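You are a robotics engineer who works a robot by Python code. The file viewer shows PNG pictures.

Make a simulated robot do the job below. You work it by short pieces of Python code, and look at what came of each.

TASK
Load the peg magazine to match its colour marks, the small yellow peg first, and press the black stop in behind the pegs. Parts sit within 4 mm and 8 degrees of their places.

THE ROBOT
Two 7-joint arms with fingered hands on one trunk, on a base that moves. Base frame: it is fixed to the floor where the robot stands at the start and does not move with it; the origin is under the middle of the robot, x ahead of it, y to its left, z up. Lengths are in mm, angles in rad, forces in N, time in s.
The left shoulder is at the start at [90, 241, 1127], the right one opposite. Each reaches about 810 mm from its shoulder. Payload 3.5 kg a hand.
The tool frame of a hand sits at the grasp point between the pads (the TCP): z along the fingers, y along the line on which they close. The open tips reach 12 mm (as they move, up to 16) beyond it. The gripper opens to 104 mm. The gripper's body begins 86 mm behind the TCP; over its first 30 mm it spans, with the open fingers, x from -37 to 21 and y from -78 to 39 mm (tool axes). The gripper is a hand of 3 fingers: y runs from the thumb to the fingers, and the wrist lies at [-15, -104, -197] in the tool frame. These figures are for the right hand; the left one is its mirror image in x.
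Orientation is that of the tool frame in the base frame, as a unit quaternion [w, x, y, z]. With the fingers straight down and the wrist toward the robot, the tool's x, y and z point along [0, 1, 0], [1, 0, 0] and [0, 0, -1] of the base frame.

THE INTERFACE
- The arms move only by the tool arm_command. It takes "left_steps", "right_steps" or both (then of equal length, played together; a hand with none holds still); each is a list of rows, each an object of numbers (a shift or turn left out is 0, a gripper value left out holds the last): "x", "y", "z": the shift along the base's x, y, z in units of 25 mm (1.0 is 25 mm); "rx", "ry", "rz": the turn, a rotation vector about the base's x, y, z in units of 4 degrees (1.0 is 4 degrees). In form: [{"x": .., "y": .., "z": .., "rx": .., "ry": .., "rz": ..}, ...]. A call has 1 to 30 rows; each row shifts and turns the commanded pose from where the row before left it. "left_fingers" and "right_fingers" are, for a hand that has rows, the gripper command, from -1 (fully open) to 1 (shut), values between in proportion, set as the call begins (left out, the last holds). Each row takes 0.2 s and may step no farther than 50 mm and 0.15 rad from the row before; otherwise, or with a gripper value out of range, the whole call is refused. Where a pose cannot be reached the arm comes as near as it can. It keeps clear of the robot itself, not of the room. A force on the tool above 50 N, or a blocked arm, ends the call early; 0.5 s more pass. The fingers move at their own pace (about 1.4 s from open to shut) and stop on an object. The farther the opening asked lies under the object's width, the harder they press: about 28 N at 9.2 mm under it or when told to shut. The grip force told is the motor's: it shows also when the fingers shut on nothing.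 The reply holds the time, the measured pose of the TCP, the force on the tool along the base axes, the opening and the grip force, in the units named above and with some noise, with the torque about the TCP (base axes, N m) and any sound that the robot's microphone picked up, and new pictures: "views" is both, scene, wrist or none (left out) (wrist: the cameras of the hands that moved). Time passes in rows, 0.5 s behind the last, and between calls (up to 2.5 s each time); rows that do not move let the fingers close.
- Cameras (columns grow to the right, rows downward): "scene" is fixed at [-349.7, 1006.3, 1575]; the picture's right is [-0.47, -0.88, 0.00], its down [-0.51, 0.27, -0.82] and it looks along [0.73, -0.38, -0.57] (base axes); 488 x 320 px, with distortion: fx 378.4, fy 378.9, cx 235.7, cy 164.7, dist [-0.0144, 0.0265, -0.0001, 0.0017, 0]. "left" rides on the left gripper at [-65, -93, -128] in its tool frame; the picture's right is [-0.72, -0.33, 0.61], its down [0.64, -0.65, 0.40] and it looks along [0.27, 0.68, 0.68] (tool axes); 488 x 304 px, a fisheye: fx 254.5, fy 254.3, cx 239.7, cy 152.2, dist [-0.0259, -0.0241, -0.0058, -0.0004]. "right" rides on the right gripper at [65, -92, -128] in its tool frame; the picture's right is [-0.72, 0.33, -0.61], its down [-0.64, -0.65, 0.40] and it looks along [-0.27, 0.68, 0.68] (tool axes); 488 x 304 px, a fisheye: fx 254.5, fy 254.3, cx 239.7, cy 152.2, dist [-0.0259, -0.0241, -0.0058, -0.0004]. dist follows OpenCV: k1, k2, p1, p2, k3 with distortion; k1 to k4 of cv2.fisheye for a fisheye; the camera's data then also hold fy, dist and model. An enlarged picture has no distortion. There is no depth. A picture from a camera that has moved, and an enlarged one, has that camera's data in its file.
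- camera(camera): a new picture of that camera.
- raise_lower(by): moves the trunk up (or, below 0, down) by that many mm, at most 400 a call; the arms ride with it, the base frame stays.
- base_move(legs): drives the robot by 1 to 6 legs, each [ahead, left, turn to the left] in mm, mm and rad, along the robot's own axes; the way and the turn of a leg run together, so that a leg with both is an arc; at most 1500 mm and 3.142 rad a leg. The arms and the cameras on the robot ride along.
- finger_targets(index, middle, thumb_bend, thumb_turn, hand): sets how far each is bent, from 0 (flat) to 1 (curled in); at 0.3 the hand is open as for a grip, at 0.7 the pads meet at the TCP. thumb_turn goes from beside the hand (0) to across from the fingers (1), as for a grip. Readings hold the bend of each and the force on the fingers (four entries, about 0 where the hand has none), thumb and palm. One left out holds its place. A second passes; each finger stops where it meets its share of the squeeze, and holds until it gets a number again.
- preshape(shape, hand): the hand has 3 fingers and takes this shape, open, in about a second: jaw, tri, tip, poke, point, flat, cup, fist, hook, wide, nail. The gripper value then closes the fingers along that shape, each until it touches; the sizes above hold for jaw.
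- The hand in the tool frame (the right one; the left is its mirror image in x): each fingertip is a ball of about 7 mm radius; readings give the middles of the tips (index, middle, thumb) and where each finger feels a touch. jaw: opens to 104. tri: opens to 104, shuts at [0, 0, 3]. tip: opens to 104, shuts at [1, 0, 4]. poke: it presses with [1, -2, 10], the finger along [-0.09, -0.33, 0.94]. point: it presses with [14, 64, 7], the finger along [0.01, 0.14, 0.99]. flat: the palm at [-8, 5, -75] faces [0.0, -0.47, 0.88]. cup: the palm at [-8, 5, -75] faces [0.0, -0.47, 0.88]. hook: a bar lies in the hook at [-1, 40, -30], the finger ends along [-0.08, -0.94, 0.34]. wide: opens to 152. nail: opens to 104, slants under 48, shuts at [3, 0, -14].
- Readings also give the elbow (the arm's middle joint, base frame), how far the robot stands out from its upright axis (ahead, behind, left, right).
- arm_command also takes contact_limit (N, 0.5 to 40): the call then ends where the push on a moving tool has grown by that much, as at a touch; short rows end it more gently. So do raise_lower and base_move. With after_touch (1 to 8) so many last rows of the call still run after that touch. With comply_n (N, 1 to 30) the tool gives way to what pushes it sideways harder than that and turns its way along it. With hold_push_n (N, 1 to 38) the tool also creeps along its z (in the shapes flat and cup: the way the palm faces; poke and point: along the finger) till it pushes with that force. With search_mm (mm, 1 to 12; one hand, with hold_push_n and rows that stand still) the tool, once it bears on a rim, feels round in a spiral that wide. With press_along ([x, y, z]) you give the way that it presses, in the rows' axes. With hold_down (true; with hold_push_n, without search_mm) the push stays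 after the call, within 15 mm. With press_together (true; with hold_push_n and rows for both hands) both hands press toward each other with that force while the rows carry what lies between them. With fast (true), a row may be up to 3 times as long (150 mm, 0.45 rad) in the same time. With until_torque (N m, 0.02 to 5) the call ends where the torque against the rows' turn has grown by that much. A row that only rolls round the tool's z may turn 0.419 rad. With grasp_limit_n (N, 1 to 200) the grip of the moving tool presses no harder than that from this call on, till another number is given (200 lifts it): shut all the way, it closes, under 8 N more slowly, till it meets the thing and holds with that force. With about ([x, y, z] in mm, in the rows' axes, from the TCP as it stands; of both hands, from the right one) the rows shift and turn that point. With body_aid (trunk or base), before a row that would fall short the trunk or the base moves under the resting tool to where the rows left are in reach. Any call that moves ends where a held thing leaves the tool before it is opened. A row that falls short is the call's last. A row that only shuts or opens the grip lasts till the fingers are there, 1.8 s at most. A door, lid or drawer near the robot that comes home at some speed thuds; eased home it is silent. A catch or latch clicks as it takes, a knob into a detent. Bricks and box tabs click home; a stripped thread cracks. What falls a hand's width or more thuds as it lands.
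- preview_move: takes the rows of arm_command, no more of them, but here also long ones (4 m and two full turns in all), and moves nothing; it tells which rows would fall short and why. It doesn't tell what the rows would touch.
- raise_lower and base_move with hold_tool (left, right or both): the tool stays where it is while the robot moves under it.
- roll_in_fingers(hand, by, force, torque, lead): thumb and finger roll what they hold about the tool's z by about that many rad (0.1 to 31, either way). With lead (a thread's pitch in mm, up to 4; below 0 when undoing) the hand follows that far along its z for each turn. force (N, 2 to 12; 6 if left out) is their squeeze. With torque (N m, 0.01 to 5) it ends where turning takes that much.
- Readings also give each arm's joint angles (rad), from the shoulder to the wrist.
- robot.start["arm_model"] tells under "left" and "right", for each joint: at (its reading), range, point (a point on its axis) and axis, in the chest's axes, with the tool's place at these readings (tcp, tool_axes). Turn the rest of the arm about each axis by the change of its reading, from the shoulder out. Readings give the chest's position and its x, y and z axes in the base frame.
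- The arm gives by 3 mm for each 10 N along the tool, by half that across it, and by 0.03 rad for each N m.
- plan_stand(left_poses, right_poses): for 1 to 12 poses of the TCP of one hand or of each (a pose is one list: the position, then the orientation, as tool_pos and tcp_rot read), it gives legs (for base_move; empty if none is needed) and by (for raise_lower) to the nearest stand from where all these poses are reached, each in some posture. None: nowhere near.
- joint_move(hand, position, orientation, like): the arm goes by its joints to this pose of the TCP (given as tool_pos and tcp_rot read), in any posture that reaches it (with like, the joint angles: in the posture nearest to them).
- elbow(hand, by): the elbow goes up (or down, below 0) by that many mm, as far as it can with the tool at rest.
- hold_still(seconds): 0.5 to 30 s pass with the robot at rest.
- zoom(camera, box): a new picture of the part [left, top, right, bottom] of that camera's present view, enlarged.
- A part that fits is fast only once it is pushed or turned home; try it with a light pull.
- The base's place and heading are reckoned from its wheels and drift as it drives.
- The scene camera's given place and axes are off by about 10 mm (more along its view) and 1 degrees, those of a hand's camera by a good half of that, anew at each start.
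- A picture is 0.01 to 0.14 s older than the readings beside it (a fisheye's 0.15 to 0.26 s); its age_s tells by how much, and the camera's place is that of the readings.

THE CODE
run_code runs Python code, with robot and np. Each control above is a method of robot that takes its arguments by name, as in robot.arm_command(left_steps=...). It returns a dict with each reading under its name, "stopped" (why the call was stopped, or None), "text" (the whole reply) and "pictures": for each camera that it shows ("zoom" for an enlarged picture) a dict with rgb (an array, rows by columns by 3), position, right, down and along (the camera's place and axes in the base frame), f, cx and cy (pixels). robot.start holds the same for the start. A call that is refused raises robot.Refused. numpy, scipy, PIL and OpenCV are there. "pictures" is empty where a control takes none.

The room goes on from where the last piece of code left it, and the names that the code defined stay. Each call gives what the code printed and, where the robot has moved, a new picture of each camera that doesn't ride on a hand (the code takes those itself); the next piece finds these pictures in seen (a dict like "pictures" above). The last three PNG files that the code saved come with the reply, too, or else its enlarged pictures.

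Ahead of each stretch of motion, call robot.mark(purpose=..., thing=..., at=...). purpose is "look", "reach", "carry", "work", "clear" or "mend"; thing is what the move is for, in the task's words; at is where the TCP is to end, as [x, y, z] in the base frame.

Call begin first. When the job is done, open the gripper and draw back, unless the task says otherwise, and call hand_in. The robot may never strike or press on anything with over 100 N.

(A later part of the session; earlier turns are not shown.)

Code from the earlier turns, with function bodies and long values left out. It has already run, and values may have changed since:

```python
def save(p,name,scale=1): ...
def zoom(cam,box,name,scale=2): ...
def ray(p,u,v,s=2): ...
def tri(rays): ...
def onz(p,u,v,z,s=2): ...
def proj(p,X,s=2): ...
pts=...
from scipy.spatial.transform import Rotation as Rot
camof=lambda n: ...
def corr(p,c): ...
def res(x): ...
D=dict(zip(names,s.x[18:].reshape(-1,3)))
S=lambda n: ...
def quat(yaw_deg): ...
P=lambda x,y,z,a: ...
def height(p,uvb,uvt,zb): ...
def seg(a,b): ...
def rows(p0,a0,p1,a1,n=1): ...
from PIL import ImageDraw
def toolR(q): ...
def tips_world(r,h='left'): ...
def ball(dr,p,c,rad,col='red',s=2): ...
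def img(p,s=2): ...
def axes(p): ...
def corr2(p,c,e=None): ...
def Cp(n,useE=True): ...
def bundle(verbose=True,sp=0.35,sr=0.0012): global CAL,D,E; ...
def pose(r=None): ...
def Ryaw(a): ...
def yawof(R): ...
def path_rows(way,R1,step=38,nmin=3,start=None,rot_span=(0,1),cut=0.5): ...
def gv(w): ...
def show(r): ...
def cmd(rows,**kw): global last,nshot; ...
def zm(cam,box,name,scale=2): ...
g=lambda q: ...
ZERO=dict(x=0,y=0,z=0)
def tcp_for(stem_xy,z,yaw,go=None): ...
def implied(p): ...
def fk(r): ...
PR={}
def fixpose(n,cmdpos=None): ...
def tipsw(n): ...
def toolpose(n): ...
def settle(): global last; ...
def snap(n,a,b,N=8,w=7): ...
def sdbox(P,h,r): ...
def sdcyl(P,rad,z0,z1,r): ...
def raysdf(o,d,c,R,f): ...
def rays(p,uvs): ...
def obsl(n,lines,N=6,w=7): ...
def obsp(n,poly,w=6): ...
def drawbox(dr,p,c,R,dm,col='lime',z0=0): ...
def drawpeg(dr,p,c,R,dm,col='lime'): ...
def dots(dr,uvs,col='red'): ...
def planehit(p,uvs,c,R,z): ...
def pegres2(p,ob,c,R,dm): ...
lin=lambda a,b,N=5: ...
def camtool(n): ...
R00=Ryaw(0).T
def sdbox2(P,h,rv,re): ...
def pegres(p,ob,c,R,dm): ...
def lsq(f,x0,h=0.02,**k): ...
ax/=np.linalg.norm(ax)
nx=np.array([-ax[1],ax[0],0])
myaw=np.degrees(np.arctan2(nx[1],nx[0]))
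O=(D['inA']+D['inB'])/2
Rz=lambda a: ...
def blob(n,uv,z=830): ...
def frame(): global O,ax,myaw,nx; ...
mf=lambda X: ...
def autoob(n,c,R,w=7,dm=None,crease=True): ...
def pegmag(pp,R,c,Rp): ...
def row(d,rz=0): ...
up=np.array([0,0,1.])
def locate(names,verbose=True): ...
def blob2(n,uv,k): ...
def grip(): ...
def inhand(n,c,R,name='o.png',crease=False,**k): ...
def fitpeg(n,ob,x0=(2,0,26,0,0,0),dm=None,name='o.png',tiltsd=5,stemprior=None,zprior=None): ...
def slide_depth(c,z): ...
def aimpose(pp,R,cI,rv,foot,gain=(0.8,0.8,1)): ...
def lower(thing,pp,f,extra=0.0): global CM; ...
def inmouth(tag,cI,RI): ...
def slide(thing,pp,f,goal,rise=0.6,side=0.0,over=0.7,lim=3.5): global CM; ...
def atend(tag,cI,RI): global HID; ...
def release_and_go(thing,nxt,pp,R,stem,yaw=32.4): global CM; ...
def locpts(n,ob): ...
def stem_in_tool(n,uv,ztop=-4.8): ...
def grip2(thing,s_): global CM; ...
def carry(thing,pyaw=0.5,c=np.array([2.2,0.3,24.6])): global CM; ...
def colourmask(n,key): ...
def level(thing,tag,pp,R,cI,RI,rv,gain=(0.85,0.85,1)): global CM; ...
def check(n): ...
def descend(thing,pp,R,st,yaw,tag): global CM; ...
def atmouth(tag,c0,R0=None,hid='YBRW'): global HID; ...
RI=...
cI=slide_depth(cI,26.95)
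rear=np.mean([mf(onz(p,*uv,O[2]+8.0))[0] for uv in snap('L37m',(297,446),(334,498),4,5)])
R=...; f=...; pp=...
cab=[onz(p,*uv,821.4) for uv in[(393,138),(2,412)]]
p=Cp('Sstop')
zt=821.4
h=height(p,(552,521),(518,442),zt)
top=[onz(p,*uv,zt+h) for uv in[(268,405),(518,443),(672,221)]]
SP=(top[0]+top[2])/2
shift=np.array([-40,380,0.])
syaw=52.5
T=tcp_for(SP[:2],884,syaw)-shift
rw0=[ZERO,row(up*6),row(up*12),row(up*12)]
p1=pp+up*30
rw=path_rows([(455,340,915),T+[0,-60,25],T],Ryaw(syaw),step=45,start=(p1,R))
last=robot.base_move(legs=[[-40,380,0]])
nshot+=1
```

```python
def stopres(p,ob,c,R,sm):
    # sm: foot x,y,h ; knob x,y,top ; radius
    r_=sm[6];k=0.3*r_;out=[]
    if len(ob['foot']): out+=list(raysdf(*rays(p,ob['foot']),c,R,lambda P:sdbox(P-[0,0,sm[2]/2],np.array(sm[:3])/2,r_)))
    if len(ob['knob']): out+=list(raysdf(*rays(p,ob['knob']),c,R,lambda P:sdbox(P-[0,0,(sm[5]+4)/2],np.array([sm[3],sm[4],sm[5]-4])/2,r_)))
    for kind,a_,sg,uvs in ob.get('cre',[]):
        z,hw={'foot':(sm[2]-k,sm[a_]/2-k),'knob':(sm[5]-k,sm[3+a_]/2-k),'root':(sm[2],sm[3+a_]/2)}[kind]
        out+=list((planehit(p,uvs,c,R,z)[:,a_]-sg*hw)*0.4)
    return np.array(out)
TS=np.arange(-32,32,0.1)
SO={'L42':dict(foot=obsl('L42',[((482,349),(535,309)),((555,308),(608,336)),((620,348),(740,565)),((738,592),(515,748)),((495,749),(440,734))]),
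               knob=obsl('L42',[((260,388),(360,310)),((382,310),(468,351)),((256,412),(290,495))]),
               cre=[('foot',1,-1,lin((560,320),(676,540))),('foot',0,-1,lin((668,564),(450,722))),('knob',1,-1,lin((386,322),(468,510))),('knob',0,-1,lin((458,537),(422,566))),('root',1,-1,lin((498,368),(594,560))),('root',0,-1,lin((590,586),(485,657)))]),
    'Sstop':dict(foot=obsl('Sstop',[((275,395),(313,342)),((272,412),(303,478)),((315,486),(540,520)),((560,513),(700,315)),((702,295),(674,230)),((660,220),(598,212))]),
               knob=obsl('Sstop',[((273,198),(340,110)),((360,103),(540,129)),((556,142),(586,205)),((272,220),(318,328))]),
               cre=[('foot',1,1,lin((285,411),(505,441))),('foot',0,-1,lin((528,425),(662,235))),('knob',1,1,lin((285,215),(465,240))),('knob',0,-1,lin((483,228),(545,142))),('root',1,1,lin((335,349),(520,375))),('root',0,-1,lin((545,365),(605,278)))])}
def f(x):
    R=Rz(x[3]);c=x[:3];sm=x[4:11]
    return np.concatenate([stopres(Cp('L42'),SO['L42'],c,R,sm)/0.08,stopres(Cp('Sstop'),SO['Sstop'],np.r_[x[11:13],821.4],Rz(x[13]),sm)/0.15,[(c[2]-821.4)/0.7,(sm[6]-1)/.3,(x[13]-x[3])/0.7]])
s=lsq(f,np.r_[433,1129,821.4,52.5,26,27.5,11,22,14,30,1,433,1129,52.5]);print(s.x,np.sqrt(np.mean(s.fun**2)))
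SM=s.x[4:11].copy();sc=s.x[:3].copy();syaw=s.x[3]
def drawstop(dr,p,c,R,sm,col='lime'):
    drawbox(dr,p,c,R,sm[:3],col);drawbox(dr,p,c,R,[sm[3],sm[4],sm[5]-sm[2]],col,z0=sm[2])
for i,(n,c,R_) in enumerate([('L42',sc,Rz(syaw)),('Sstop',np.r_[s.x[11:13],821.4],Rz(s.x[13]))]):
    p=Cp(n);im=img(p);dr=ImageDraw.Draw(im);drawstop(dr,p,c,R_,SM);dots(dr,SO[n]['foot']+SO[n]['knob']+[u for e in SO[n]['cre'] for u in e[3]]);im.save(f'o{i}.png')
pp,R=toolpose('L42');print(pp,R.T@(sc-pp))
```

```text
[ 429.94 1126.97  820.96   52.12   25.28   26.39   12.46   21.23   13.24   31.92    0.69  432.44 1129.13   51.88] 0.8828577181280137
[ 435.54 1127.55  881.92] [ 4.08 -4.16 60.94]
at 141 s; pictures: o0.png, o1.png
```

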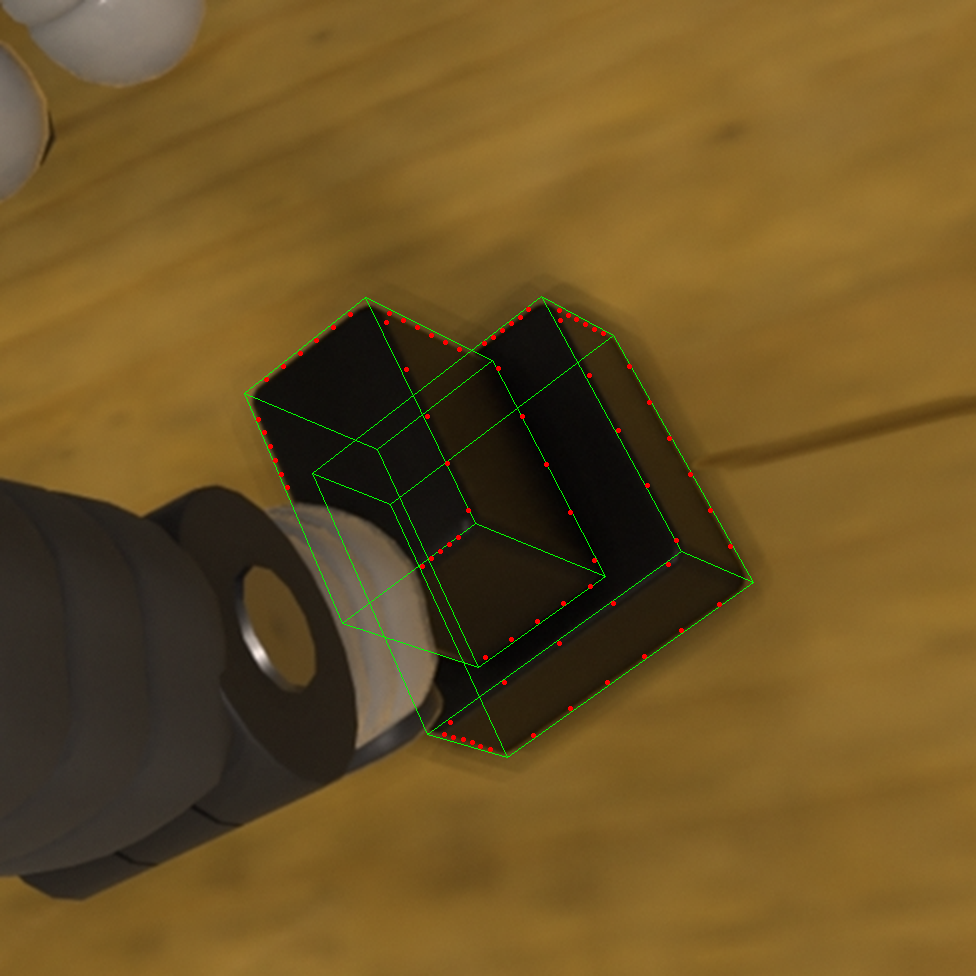

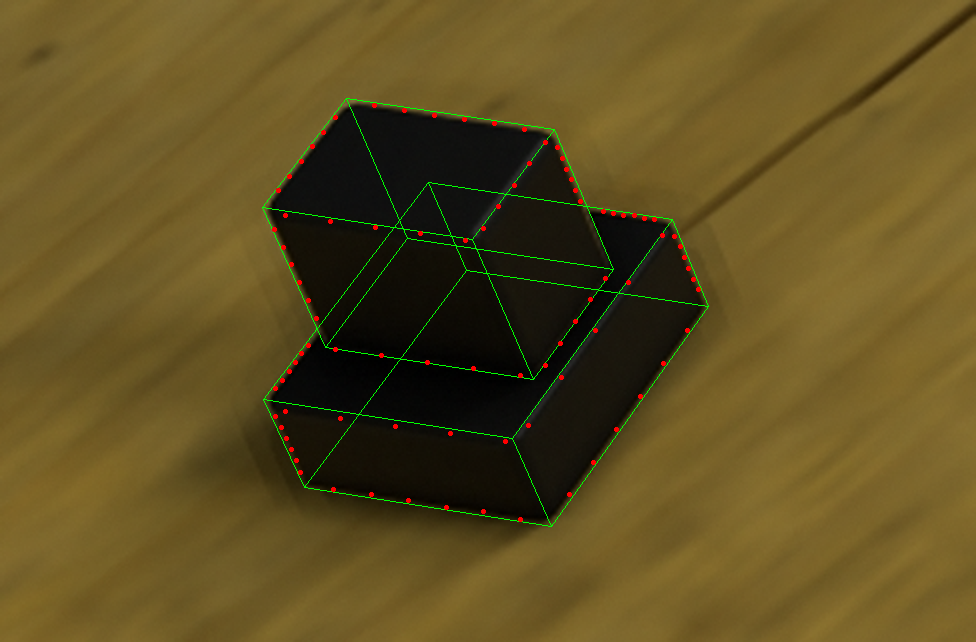

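```python
SG=np.array([2.5,-0.3,27.5])
R1=Ryaw(syaw);T=np.r_[sc[:2],821.2]-R1@SG
robot.mark(purpose='reach',thing='black stop',at=T.tolist())
cmd(path_rows([T+[0,0,20],T],R1,step=14,start=(pp,R)));settle();CM=T.copy()
zm('left',[205,160,285,230],'L43');fixpose('L43',CM)
q=camtool('L43');im=img(q);dr=ImageDraw.Draw(im);drawstop(dr,q,SG,R00,SM);im.save('L43.png')
```

```text
stop: None | t 142.5 pos [ 430.3 1127.3  847.8] yaw 52.44 z axis [0.0006, 0.0019, -1.0] F [-0.2, 0.2, -0.2] T [0.02, 0.0, -0.01] w 36.9 gf 0.0 
 tips [[-6.2, 25.3, 3.9], [11.6, 26.0, 4.1], [0.2, -26.9, 2.1]] [0.1, 0.0, 0.1, 0.0, 0.0, 0.1] base [-39.6, 377.2, -0.002]
stop: None | t 143.0 pos [ 430.4 1127.1  847.9] yaw 52.44 z axis [0.0006, 0.0019, -1.0] F [-1.2, -0.2, 0.0] T [0.0, 0.0, -0.01] w 36.9 gf 0.1 
 tips [[-6.2, 25.3, 3.9], [11.6, 26.0, 4.1], [0.2, -26.9, 2.1]] [0.0, 0.1, 0.0, 0.0, 0.0, 0.1] base [-39.6, 377.2, -0.002]
L43 [ 425.9 1012.5  977.1] 1482.1 0.231
at 143 s; pictures: scene, L43.png
```

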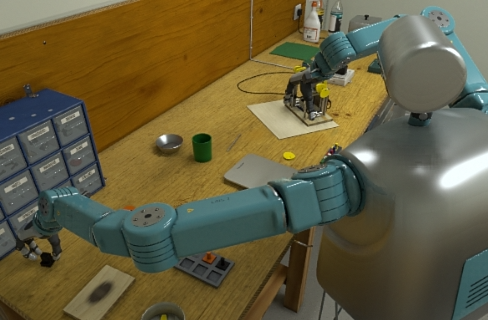

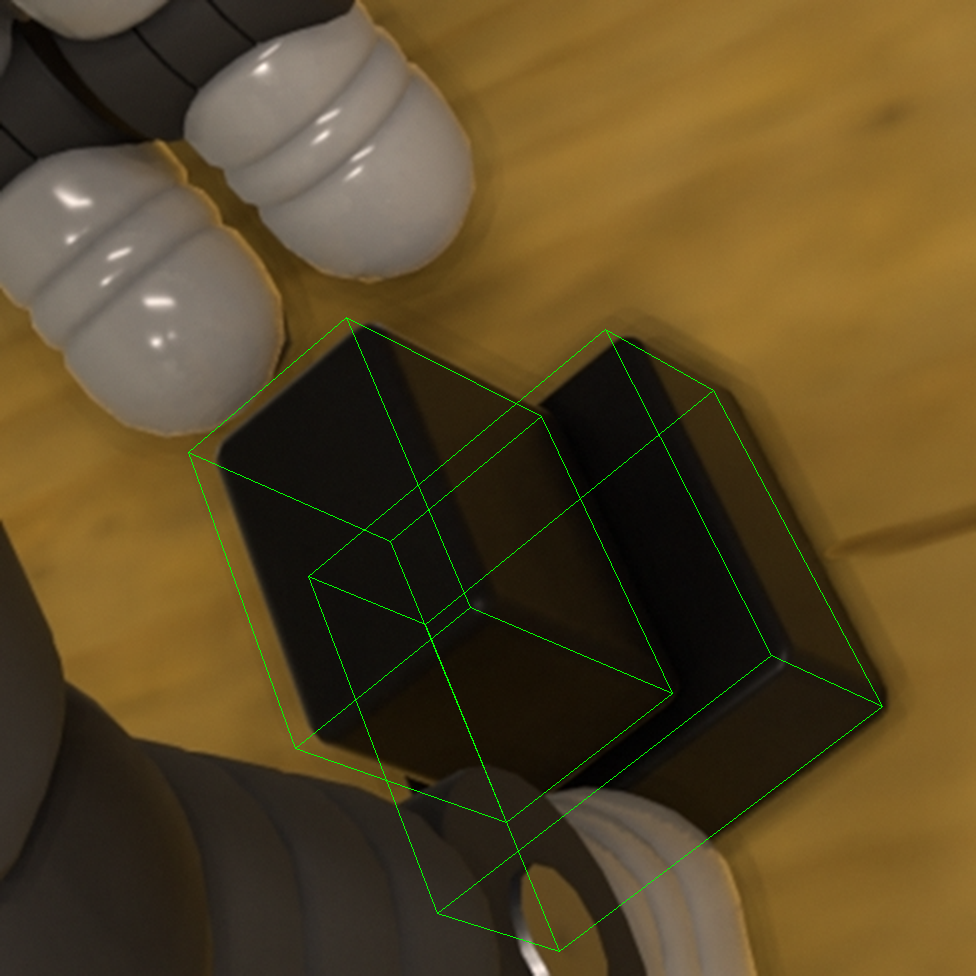

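```python
SO['L43']=dict(foot=obsl('L43',[((548,397),(615,340)),((640,340),(722,389)),((737,408),(882,675)),((880,712),(735,826))]),
               knob=obsl('L43',[((228,438),(358,328)),((385,326),(535,403)),((220,470),(310,725)),((330,745),(400,774))]),
               cre=[('foot',1,-1,lin((648,360),(783,642))),('foot',0,-1,lin((772,668),(630,777))),('knob',1,-1,lin((392,345),(482,588))),('knob',0,-1,lin((470,612),(335,730)))])
def f(x):
    R=Rz(x[3]);c=x[:3];sm=x[4:11]
    return np.concatenate([stopres(Cp('L42'),SO['L42'],c,R,sm)/0.08,stopres(Cp('L43'),SO['L43'],c+x[14:17],R,sm)/0.08,stopres(Cp('Sstop'),SO['Sstop'],np.r_[x[11:13],821.4],Rz(x[13]),sm)/0.15,[(c[2]-821.4)/0.7,(sm[6]-1)/.3,(x[13]-x[3])/0.7],x[14:17]/0.8])
s=lsq(f,np.r_[s.x,0,0,0]);print(s.x,np.sqrt(np.mean(s.fun**2)));SM=s.x[4:11].copy()
pp,R=toolpose('L43');cs=R.T@(s.x[:3]+s.x[14:17]-pp);print('stop in tool',cs)
e=cs-np.array([2.3,0,0]);e[1:]=0;d=R@e;CM=CM+d
robot.mark(purpose='reach',thing='black stop',at=CM.tolist())
cmd([row(d)]+[ZERO]*5,left_fingers=1,grasp_limit_n=7.5);settle()
zm('left',[205,160,290,245],'L44');fixpose('L44',CM)
q=camtool('L44');im=img(q);dr=ImageDraw.Draw(im);drawstop(dr,q,np.array([2.3,cs[1],cs[2]]),R00,SM);im.save('o1.png')
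```

```text
[ 429.96 1126.97  820.96   52.19   25.26   26.33   12.4    21.05   13.22   31.93    0.61  432.45 1129.14   51.97   -0.3    -0.23   -0.21] 0.9153989329624918
stop in tool [ 1.52 -0.73 27.92]
stop: None | t 145.0 pos [ 432.3 1125.5  848.2] yaw 52.44 z axis [0.0006, 0.0019, -1.0] F [1.0, 1.0, 0.1] T [0.0, 0.02, 0.01] w 16.8 gf 5.5 
 tips [[-5.4, 13.8, 3.0], [11.5, 16.3, 4.1], [-1.2, -13.2, 3.2]] [1.1, 3.7, 0.0, 0.0, 3.8, 0.0] base [-39.6, 377.2, -0.002]
   left_touch: [[0.1, 12.2, 3.4], [9.7, 11.9, 4.3], [0.2, -7.9, 3.3]]
stop: None | t 145.5 pos [ 432.4 1125.6  848.1] yaw 52.44 z axis [0.0006, 0.0019, -1.0] F [0.2, 0.0, 0.3] T [0.0, 0.0, 0.0] w 17.5 gf 6.8 
 tips [[-5.4, 13.8, 3.0], [11.5, 16.3, 4.1], [-1.3, -13.7, 2.0]] [0.8, 4.4, 0.0, 0.1, 4.6, 0.1] base [-39.6, 377.2, -0.002]
   left_touch: [[0.1, 12.6, 2.9], [9.4, 12.2, 4.1], [-0.6, -8.3, 3.2]]
L44 [ 426.7 1013.1  977.1] 1359.2 0.232
at 146 s; pictures: scene, L44.png, o1.png
```

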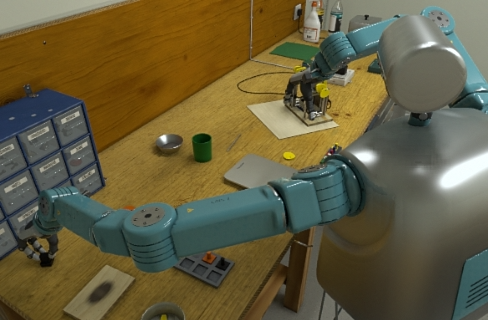

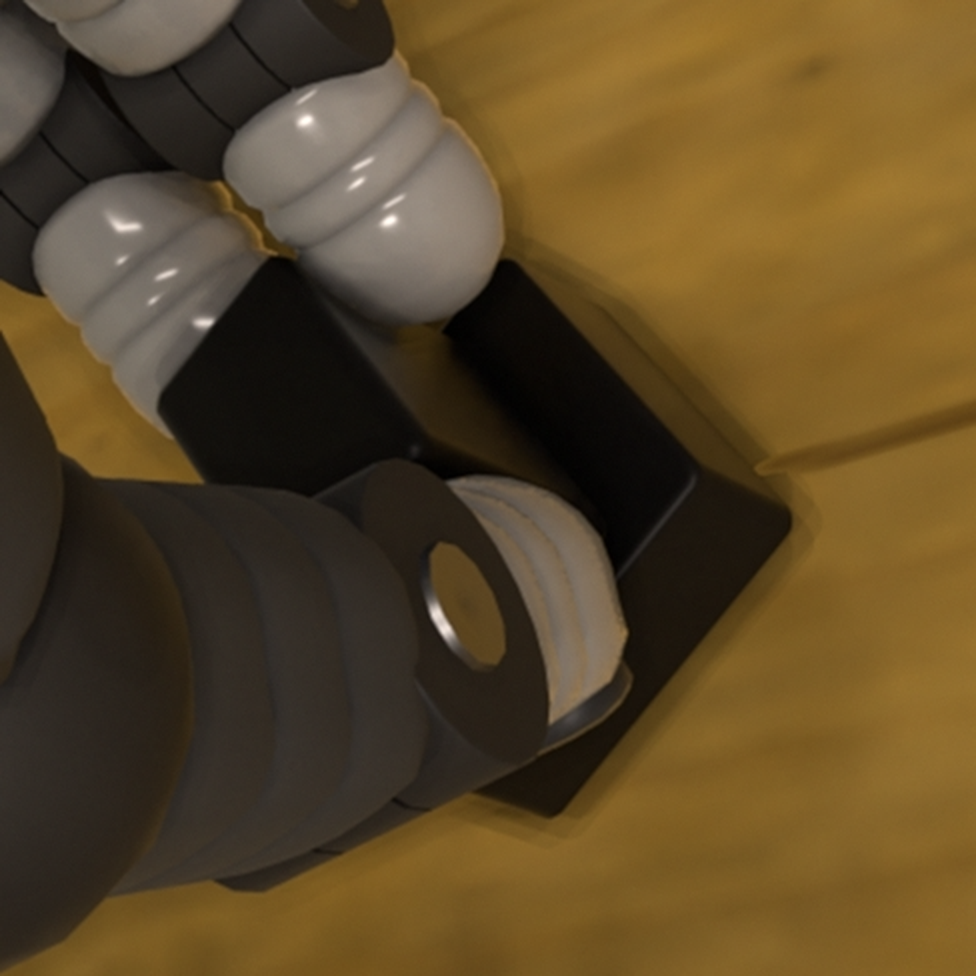

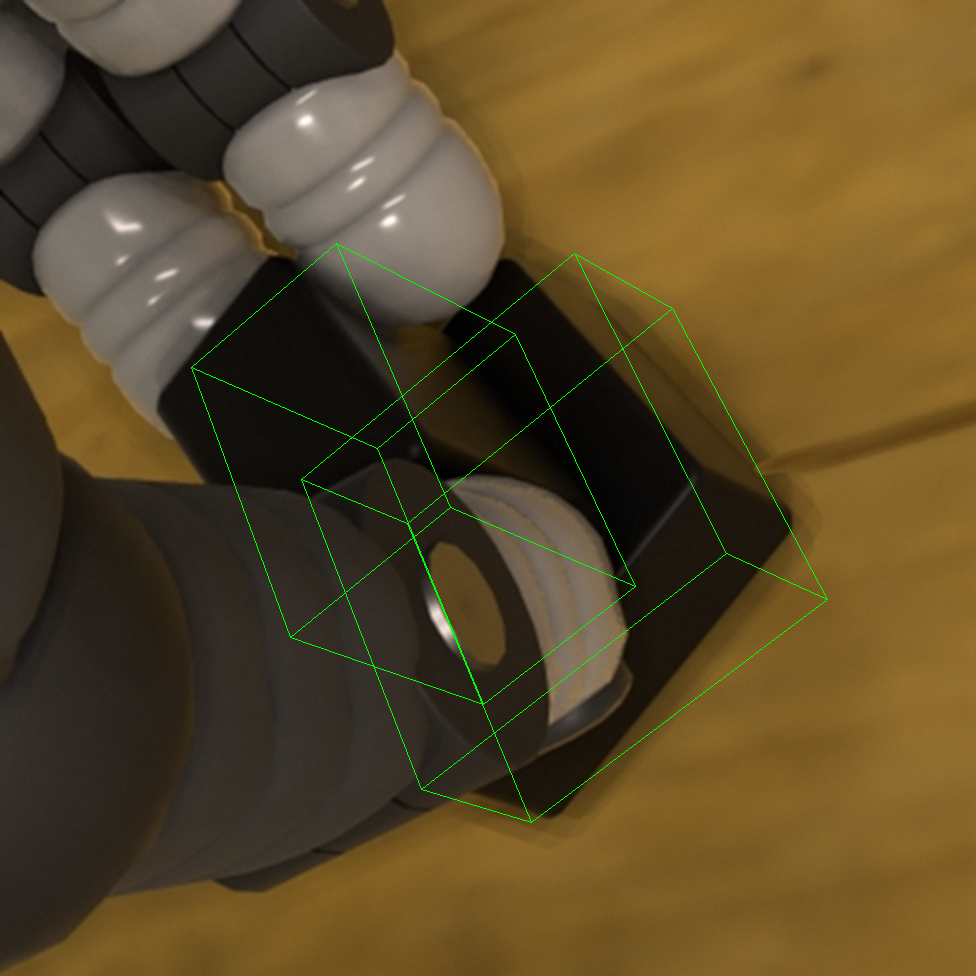

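```python
robot.mark(purpose='carry',thing='black stop',at=(CM+up*50).tolist())
cmd([row(up*5),row(up*13),row(up*18),row(up*14)]);CM=CM+up*50
zm('left',[205,160,290,245],'L45');fixpose('L45',CM)
```

```text
stop: None | t 146.8 pos [ 432.5 1125.9  900.5] yaw 51.82 z axis [-0.0001, -0.0063, -1.0] F [0.6, 0.4, 0.2] T [0.02, 0.02, 0.03] w 15.9 gf 7.5 
 tips [[-5.5, 12.7, 2.9], [11.5, 16.3, 4.1], [-0.5, -12.6, 3.3]] [2.3, 6.3, 0.0, 0.0, 7.1, 0.0] base [-39.6, 377.2, -0.002]
   left_touch: [[-0.5, 12.1, 2.9], [9.1, 12.3, 3.9], [0.8, -9.0, 3.6]]
L45 [ 427.7 1014.1 1028.3] 1359.2 0.24
at 147 s; pictures: scene, L45.png
```

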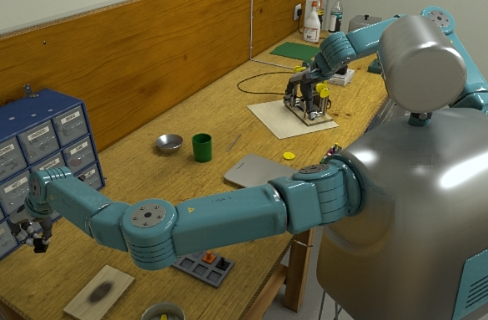

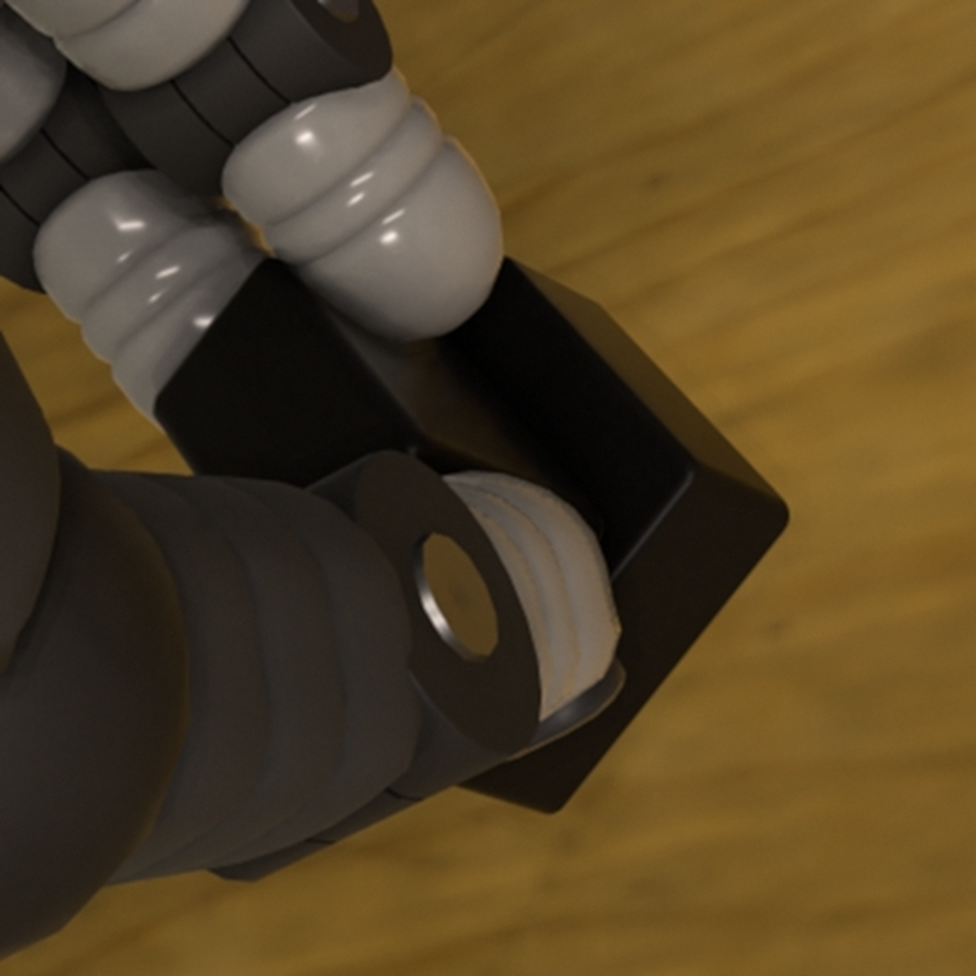

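```python
def fitstop(n,ob,x0,zprior=None,name='o1.png'):
    q=camtool(n);Rf=lambda x:R00@Rot.from_rotvec(np.radians(x[3:6])).as_matrix()
    def f(x): return np.r_[stopres(q,ob,x[:3],Rf(x),SM)/0.08,x[3]/3,x[4]/3,[] if zprior is None else (x[2]-zprior)/0.4]
    s=lsq(f,x0);x=s.x;print('stop in tool',x,'sd',np.sqrt(np.diag(np.linalg.inv(s.jac.T@s.jac))),'rms %.3f'%(np.sqrt(np.mean(s.fun**2))*.08))
    im=img(q);dr=ImageDraw.Draw(im);drawstop(dr,q,x[:3],Rf(x),SM);dots(dr,ob['foot']+ob['knob']+[u for e in ob['cre'] for u in e[3]]);im.save(name)
    return x[:3],Rf(x)
ob45=dict(foot=obsl('L45',[((518,260),(592,299)),((608,313),(782,498)),((783,530),(565,805)),((542,812),(470,789))],8),
          knob=obsl('L45',[((160,395),(258,268)),((158,422),(190,470))]),
          cre=[('foot',1,-1,lin((518,275),(685,460))),('foot',0,-1,lin((686,482),(616,570))),('knob',1,-1,lin((300,290),(405,435)))])
cS,RS=fitstop('L45',ob45,(5,1.5,27.5,0,0,17),zprior=27.7)
robot.mark(purpose='carry',thing='black stop',at=[472,747,900])
last=robot.base_move(legs=[[40,-379,0.003]]);nshot+=1;show(last);settle()
zm('right',[0,120,90,200],'R46')
zm('left',[205,160,290,245],'L46');fixpose('L46')
```

```text
stop in tool [ 3.53  0.91 27.33 -1.19  0.7  14.  ] sd [0.08 0.11 0.2  0.2  0.32 0.21] rms 0.068
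stop: None | t 149.3 pos [467.3 751.4 898.9] yaw 52.44 z axis [-0.0007, -0.0082, -1.0] F [0.3, 0.0, 0.0] T [-0.01, -0.02, 0.03] w 15.9 gf 8.0 
 tips [[-5.5, 12.7, 2.9], [11.5, 16.3, 4.1], [-0.5, -12.6, 3.3]] [2.4, 6.3, 0.0, 0.1, 7.1, 0.0] base [1.7, 4.5, 0.008]
   left_touch: [[-0.4, 11.8, 3.3], [10.2, 12.4, 4.0], [0.9, -8.1, 2.3]]
stop: None | t 149.8 pos [467.  750.6 899.6] yaw 52.33 z axis [-0.0, -0.0063, -1.0] F [0.0, 0.0, -0.5] T [-0.01, 0.03, -0.01] w 15.6 gf 7.9 
 tips [[-5.5, 12.7, 2.9], [11.5, 16.3, 4.1], [-0.5, -12.6, 3.3]] [1.3, 6.4, 0.0, 0.1, 6.9, 0.0] base [1.7, 4.0, 0.008]
   left_touch: [[-0.1, 11.9, 3.0], [10.0, 12.0, 3.8], [0.8, -8.2, 2.9]]
R46 [ 381.1   75.6 1202.3] 526.4 0.189
L46 [ 462.3  639.7 1028.1] 1359.2 0.249
at 150 s; pictures: scene, o1.png, R46.png, L46.png
```

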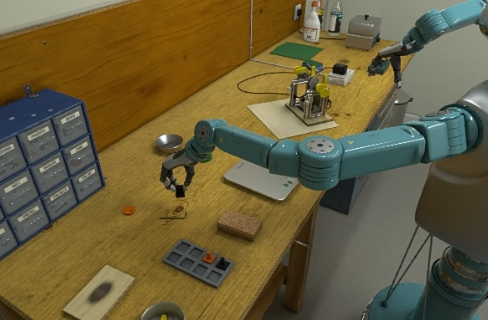

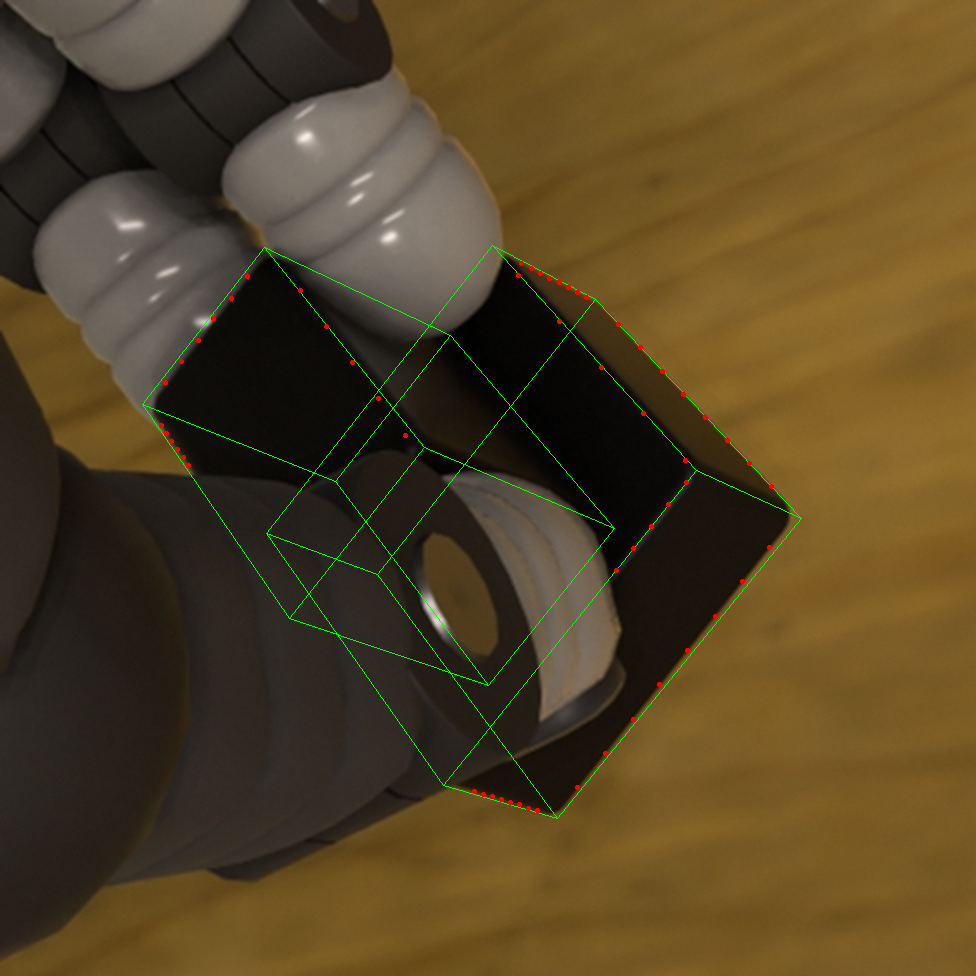

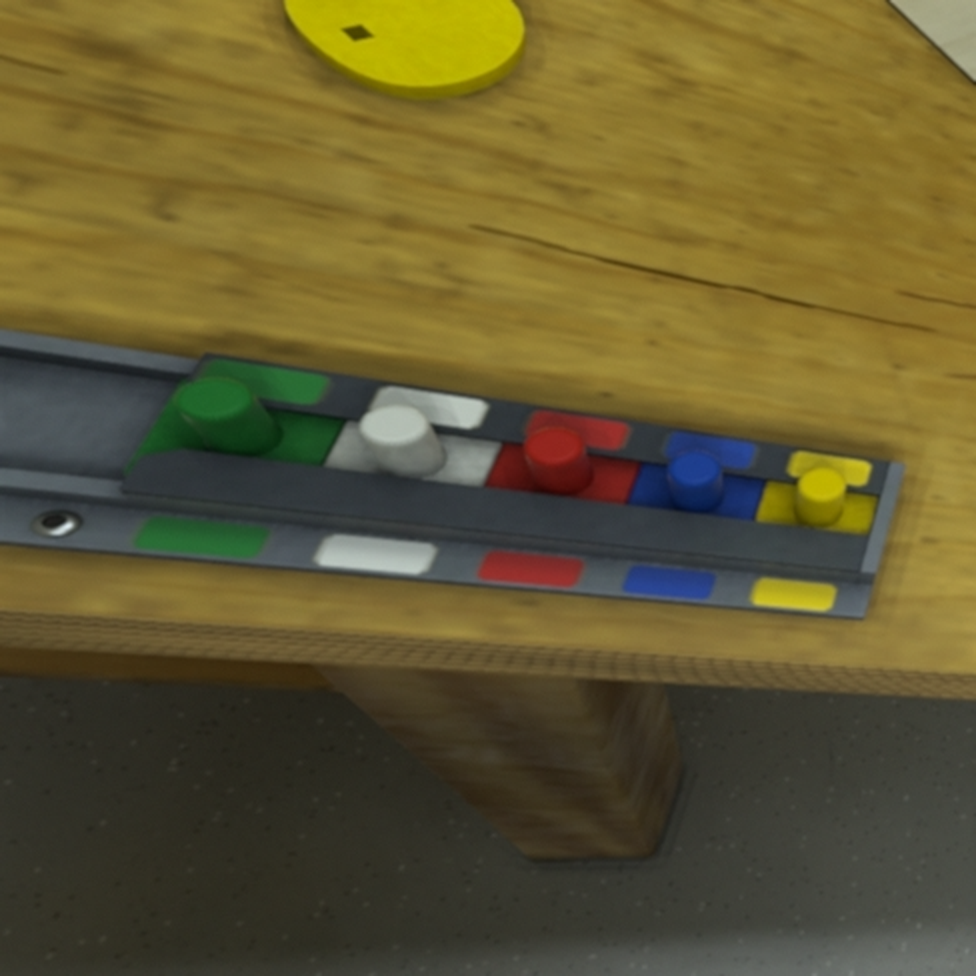

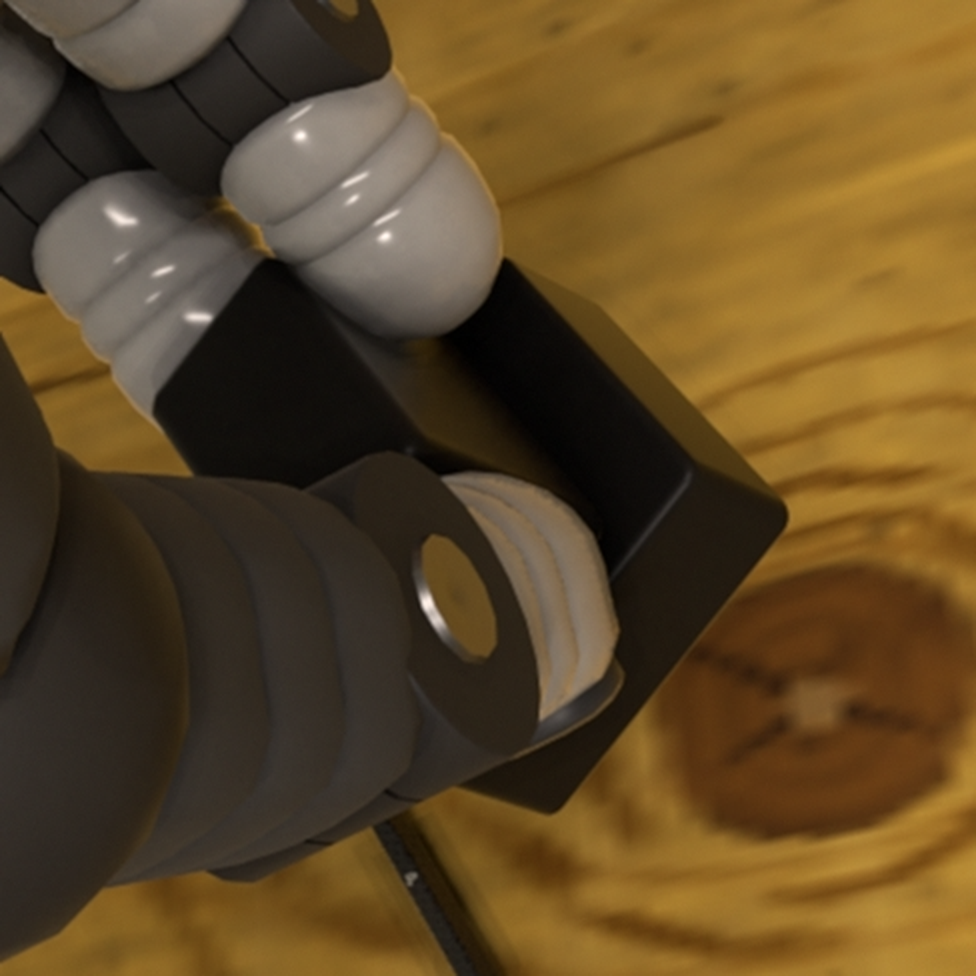

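```python
p=Cp('R46');ob=dict(Glow=(202,537),Wlow=(376,554),Rlow=(530,569),Blow=(669,582),Ylow=(793,595))
ob={k:blob('R46',v) for k,v in ob.items()};ob.update(scr1=(56,522),lipA=(205,353),endA=(904,464),flend=(863,616))
A=np.array([onz(Cp('Rmag'),*pts[k]['Rmag'],D[k][2])[:2] for k in ob]);B=np.array([onz(p,*v,D[k][2])[:2] for k,v in ob.items()])
a0,b0=A.mean(0),B.mean(0);H=(A-a0).T@(B-b0);th=np.arctan2(H[0,1]-H[1,0],H[0,0]+H[1,1]);Q=Rz(np.degrees(th))
print('drift',b0-a0,np.degrees(th),((A-a0)@Q[:2,:2].T+b0-B).std())
D0={k:v.copy() for k,v in D.items()}
for k in D: D[k]=Q@(D0[k]-np.r_[a0,0])+np.r_[b0,0]
frame()
pyaw=14.0;Rt=Ryaw(myaw-pyaw);T=O+ax*13.8+nx*0.1+up*15-Rt@cS
pp,R=PR['L46']
rw=path_rows([pp+[0,-80,25],(455,380,925),T+[0,12,45],T],Rt,step=42,start=(pp,R),rot_span=(0,0.85))
t=robot.preview_move(left_steps=rw)['text'];print(T,len(rw),t)
if t.startswith('every row is in reach'):
    robot.mark(purpose='carry',thing='black stop',at=T.tolist())
    cmd(rw);settle();CM=T.copy()
    HID='YBRWG'
    zm('left',[205,160,290,245],'L47');fixpose('L47',CM)
    zm('left',[245,105,385,245],'L47m');fixpose('L47m',CM)
    pp,R=locate(['L47m']);f,rv=pegmag(pp,R,cS,RS);print(pp,CM)
    q=camtool('L47');im=img(q);dr=ImageDraw.Draw(im);drawstop(dr,q,cS,RS,SM);im.save('o1.png')
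```

```text
drift [-0.75 -0.51] 0.4040183978269511 0.148745244531198
O [414.94 279.93 824.7 ] 31.11274107907374
[422.33 264.52 867.03] 15 every row is in reach
left fingertips at the last pose, as now bent (base frame): [[436.0, 263.0, 863.0], [435.0, 281.0, 862.0], [410.0, 260.0, 863.0]]
stop: None | t 153.8 pos [422.5 265.6 867.9] yaw 17.41 z axis [-0.0024, -0.0032, -1.0] F [-0.3, 1.0, 0.4] T [0.0, -0.04, 0.0] w 14.9 gf 7.5 
 tips [[-5.5, 12.7, 2.9], [11.5, 16.3, 4.1], [0.1, -12.8, 3.0]] [1.0, 5.9, 0.0, 0.0, 6.2, 0.0] base [2.7, 0.7, 0.007]
   left_touch: [[0.1, 10.8, 2.9], [10.1, 11.9, 3.8], [1.3, -7.8, 3.1]]
stop: None | t 154.3 pos [422.4 265.6 867.9] yaw 17.41 z axis [-0.0024, -0.0032, -1.0] F [0.5, -0.8, -0.5] T [-0.01, 0.02, 0.01] w 14.9 gf 7.4 
 tips [[-5.5, 12.7, 2.9], [11.5, 16.3, 4.1], [0.1, -12.8, 3.0]] [1.1, 6.0, 0.0, 0.1, 6.3, 0.0] base [2.7, 0.7, 0.007]
   left_touch: [[0.1, 10.7, 3.7], [10.2, 12.2, 4.5], [0.9, -7.5, 2.7]]
L47 [353.6 177.2 995.5] 1359.2 0.256
L47m [353.6 177.2 995.5] 723.2 0.256
marks ['Blow', 'Rlow', 'Wlow', 'Glow'] rms px 0.22 e [-0.58  0.28  0.24] [-0.    0.01  0.03]
foot along/across/up [12.56  0.41 15.56] rot about (across,-along,up) [-1.28  0.94  0.22]
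[421.96 265.84 867.6 ] [422.33 264.52 867.03]
at 154 s; pictures: scene, L47.png, L47m.png, o1.png
```

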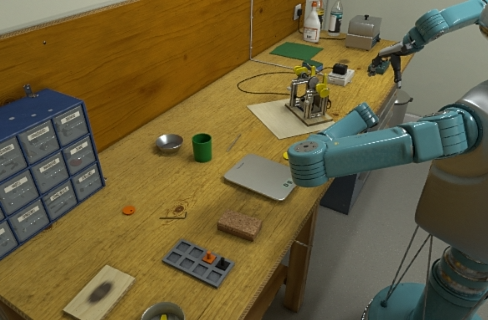

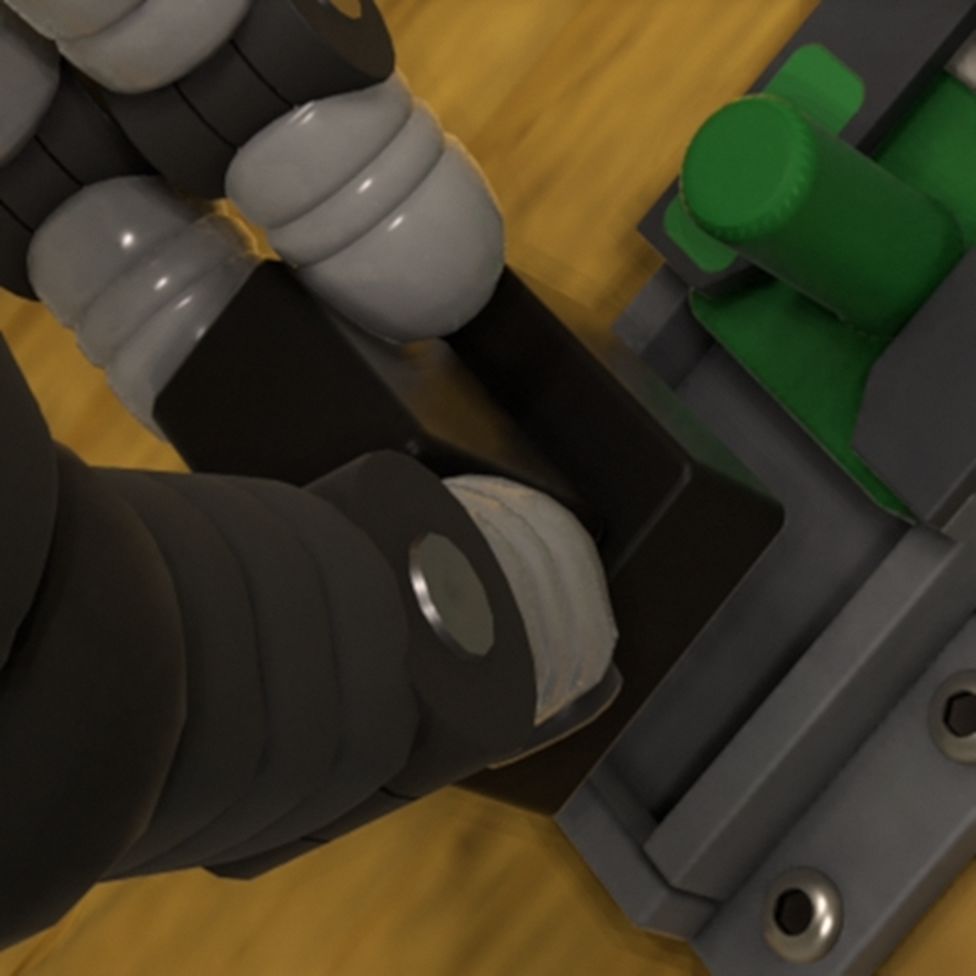

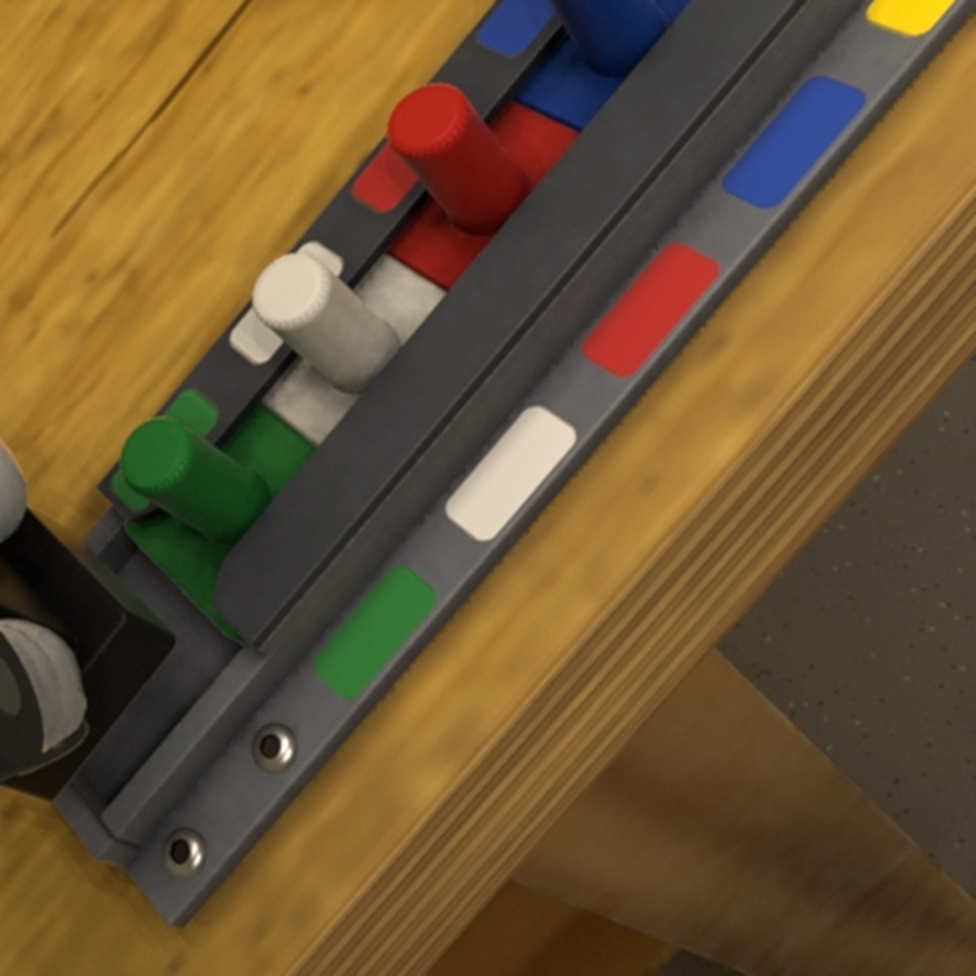

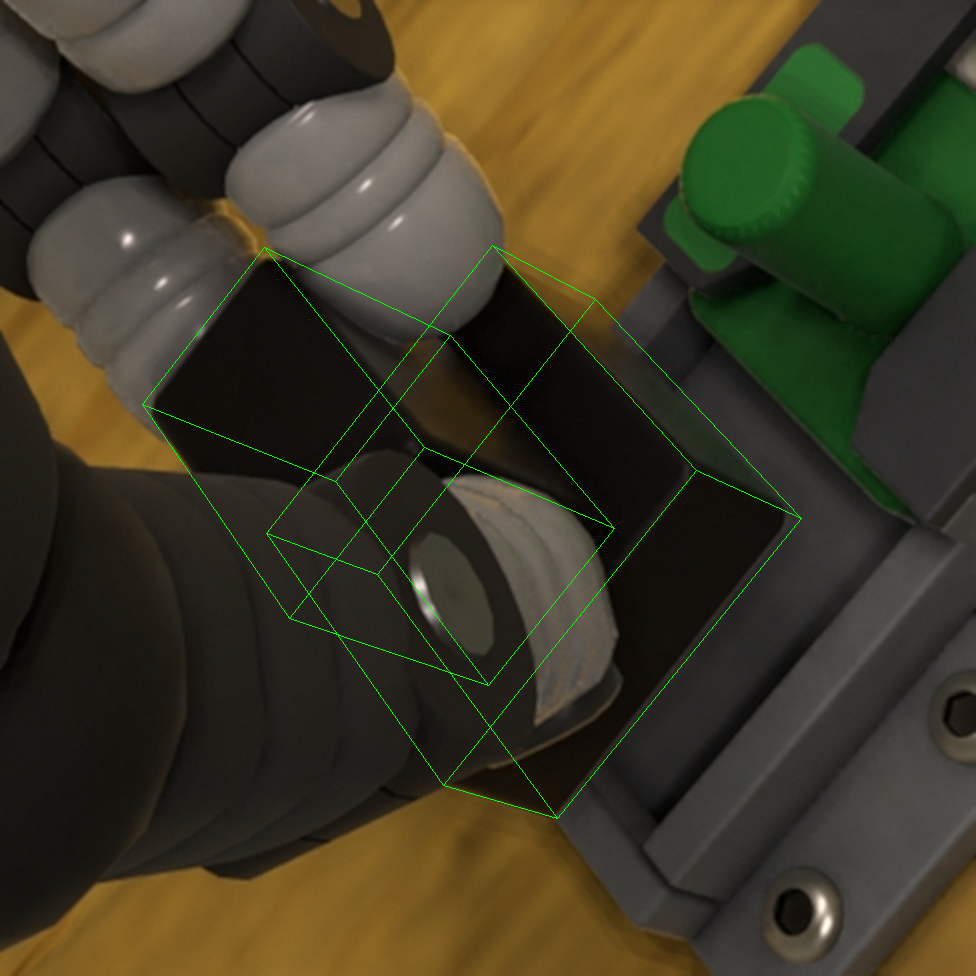

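```python
ob47=dict(foot=obsl('L47',[((518,266),(590,303)),((606,316),(776,498)),((779,530),(563,806)),((542,811),(470,789))],8,5),
          knob=obsl('L47',[((159,395),(256,269)),((157,422),(188,468))],6,5),
          cre=[('foot',1,-1,lin((516,279),(681,458))),('foot',0,-1,lin((683,482),(614,570))),('knob',1,-1,lin((298,291),(403,434)))])
cS,RS=fitstop('L47',ob47,(3.6,0.9,27.4,-1,0.7,14),zprior=27.7,name='o2.png')
p=Cp('L47');print('green rear',[mf(onz(p,*uv,O[2]+8.0)) for uv in snap('L47',(705,330),(885,505),4,5)])
print('inB',mf(onz(p,645,850,O[2]+6.7)),'wall',[mf(onz(p,*uv,O[2]+6.9))[1] for uv in snap('L47',(680,805),(890,555),4,5)])
f,rv=pegmag(pp,R,cS,RS)
T,R1=aimpose(pp,R,cS,rv,(14.25,0.1,10.3),(0.7,0.7,1))
robot.mark(purpose='carry',thing='black stop',at=T.tolist())
cmd(path_rows([T],R1,start=(pp,R),nmin=3));settle();CM=T.copy()
def seestop(tag):
    zm('left',[245,105,385,245],tag+'m');fixpose(tag+'m',CM)
    zm('left',[205,160,290,245],tag);fixpose(tag,CM)
    pp,R=locate([tag+'m']);f,rv=pegmag(pp,R,cS,RS);print(pp,CM)
    q=camtool(tag);im=img(q);dr=ImageDraw.Draw(im);drawstop(dr,q,cS,RS,SM);im.save('o1.png');return pp,R,f,rv
pp,R,f,rv=seestop('L48')
```

```text
stop in tool [ 4.23  1.28 27.75 -0.35  0.36 14.95] sd [0.08 0.11 0.21 0.21 0.34 0.21] rms 0.079
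green rear [array([28.67,  6.63,  8.  ]), array([28.64,  1.23,  8.  ]), array([28.64, -3.96,  8.  ]), array([28.94, -8.98,  8.  ])]
inB [ -0.06 -13.62   6.7 ] wall [np.float64(-13.307484761779236), np.float64(-13.351091895552663), np.float64(-13.33724451335615), np.float64(-13.399517327147535)]
foot along/across/up [11.98  0.94 15.14] rot about (across,-along,up) [-0.49  0.5   1.17]
stop: None | t 155.3 pos [423.2 262.8 862. ] yaw 16.01 z axis [0.0024, 0.0032, -1.0] F [-0.1, 0.0, 0.4] T [-0.02, 0.02, 0.01] w 14.9 gf 7.7 
 tips [[-5.5, 12.7, 2.9], [11.5, 16.3, 4.1], [0.1, -12.8, 3.0]] [1.0, 6.1, 0.1, 0.0, 6.2, 0.0] base [2.7, 0.7, 0.007]
   left_touch: [[0.2, 10.7, 3.2], [10.4, 12.2, 4.8], [1.3, -8.8, 3.2]]
stop: None | t 155.8 pos [423.2 262.8 862.1] yaw 16.01 z axis [0.0024, 0.0032, -1.0] F [0.1, -0.6, 0.2] T [0.03, 0.0, 0.04] w 14.9 gf 7.4 
 tips [[-5.5, 12.7, 2.9], [11.5, 16.3, 4.1], [0.1, -12.8, 3.0]] [0.9, 6.0, 0.0, 0.0, 6.3, 0.0] base [2.7, 0.7, 0.007]
   left_touch: [[0.1, 11.1, 2.7], [9.6, 12.3, 3.9], [0.9, -7.6, 3.4]]
L48m [350.7 174.  989.5] 723.2 0.251
L48 [350.7 174.  989.5] 1359.2 0.251
marks ['Blow', 'Rlow', 'Wlow', 'Glow'] rms px 0.20 e [-0.8  -0.2   0.12] [-0.02  0.01  0.01]
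foot along/across/up [14.45 -0.52  9.99] rot about (across,-along,up) [-0.16  0.1  -0.08]
[421.81 262.74 862.41] [422.27 263.23 862.72]
at 156 s; pictures: scene, L48m.png, L48.png, o1.png
```

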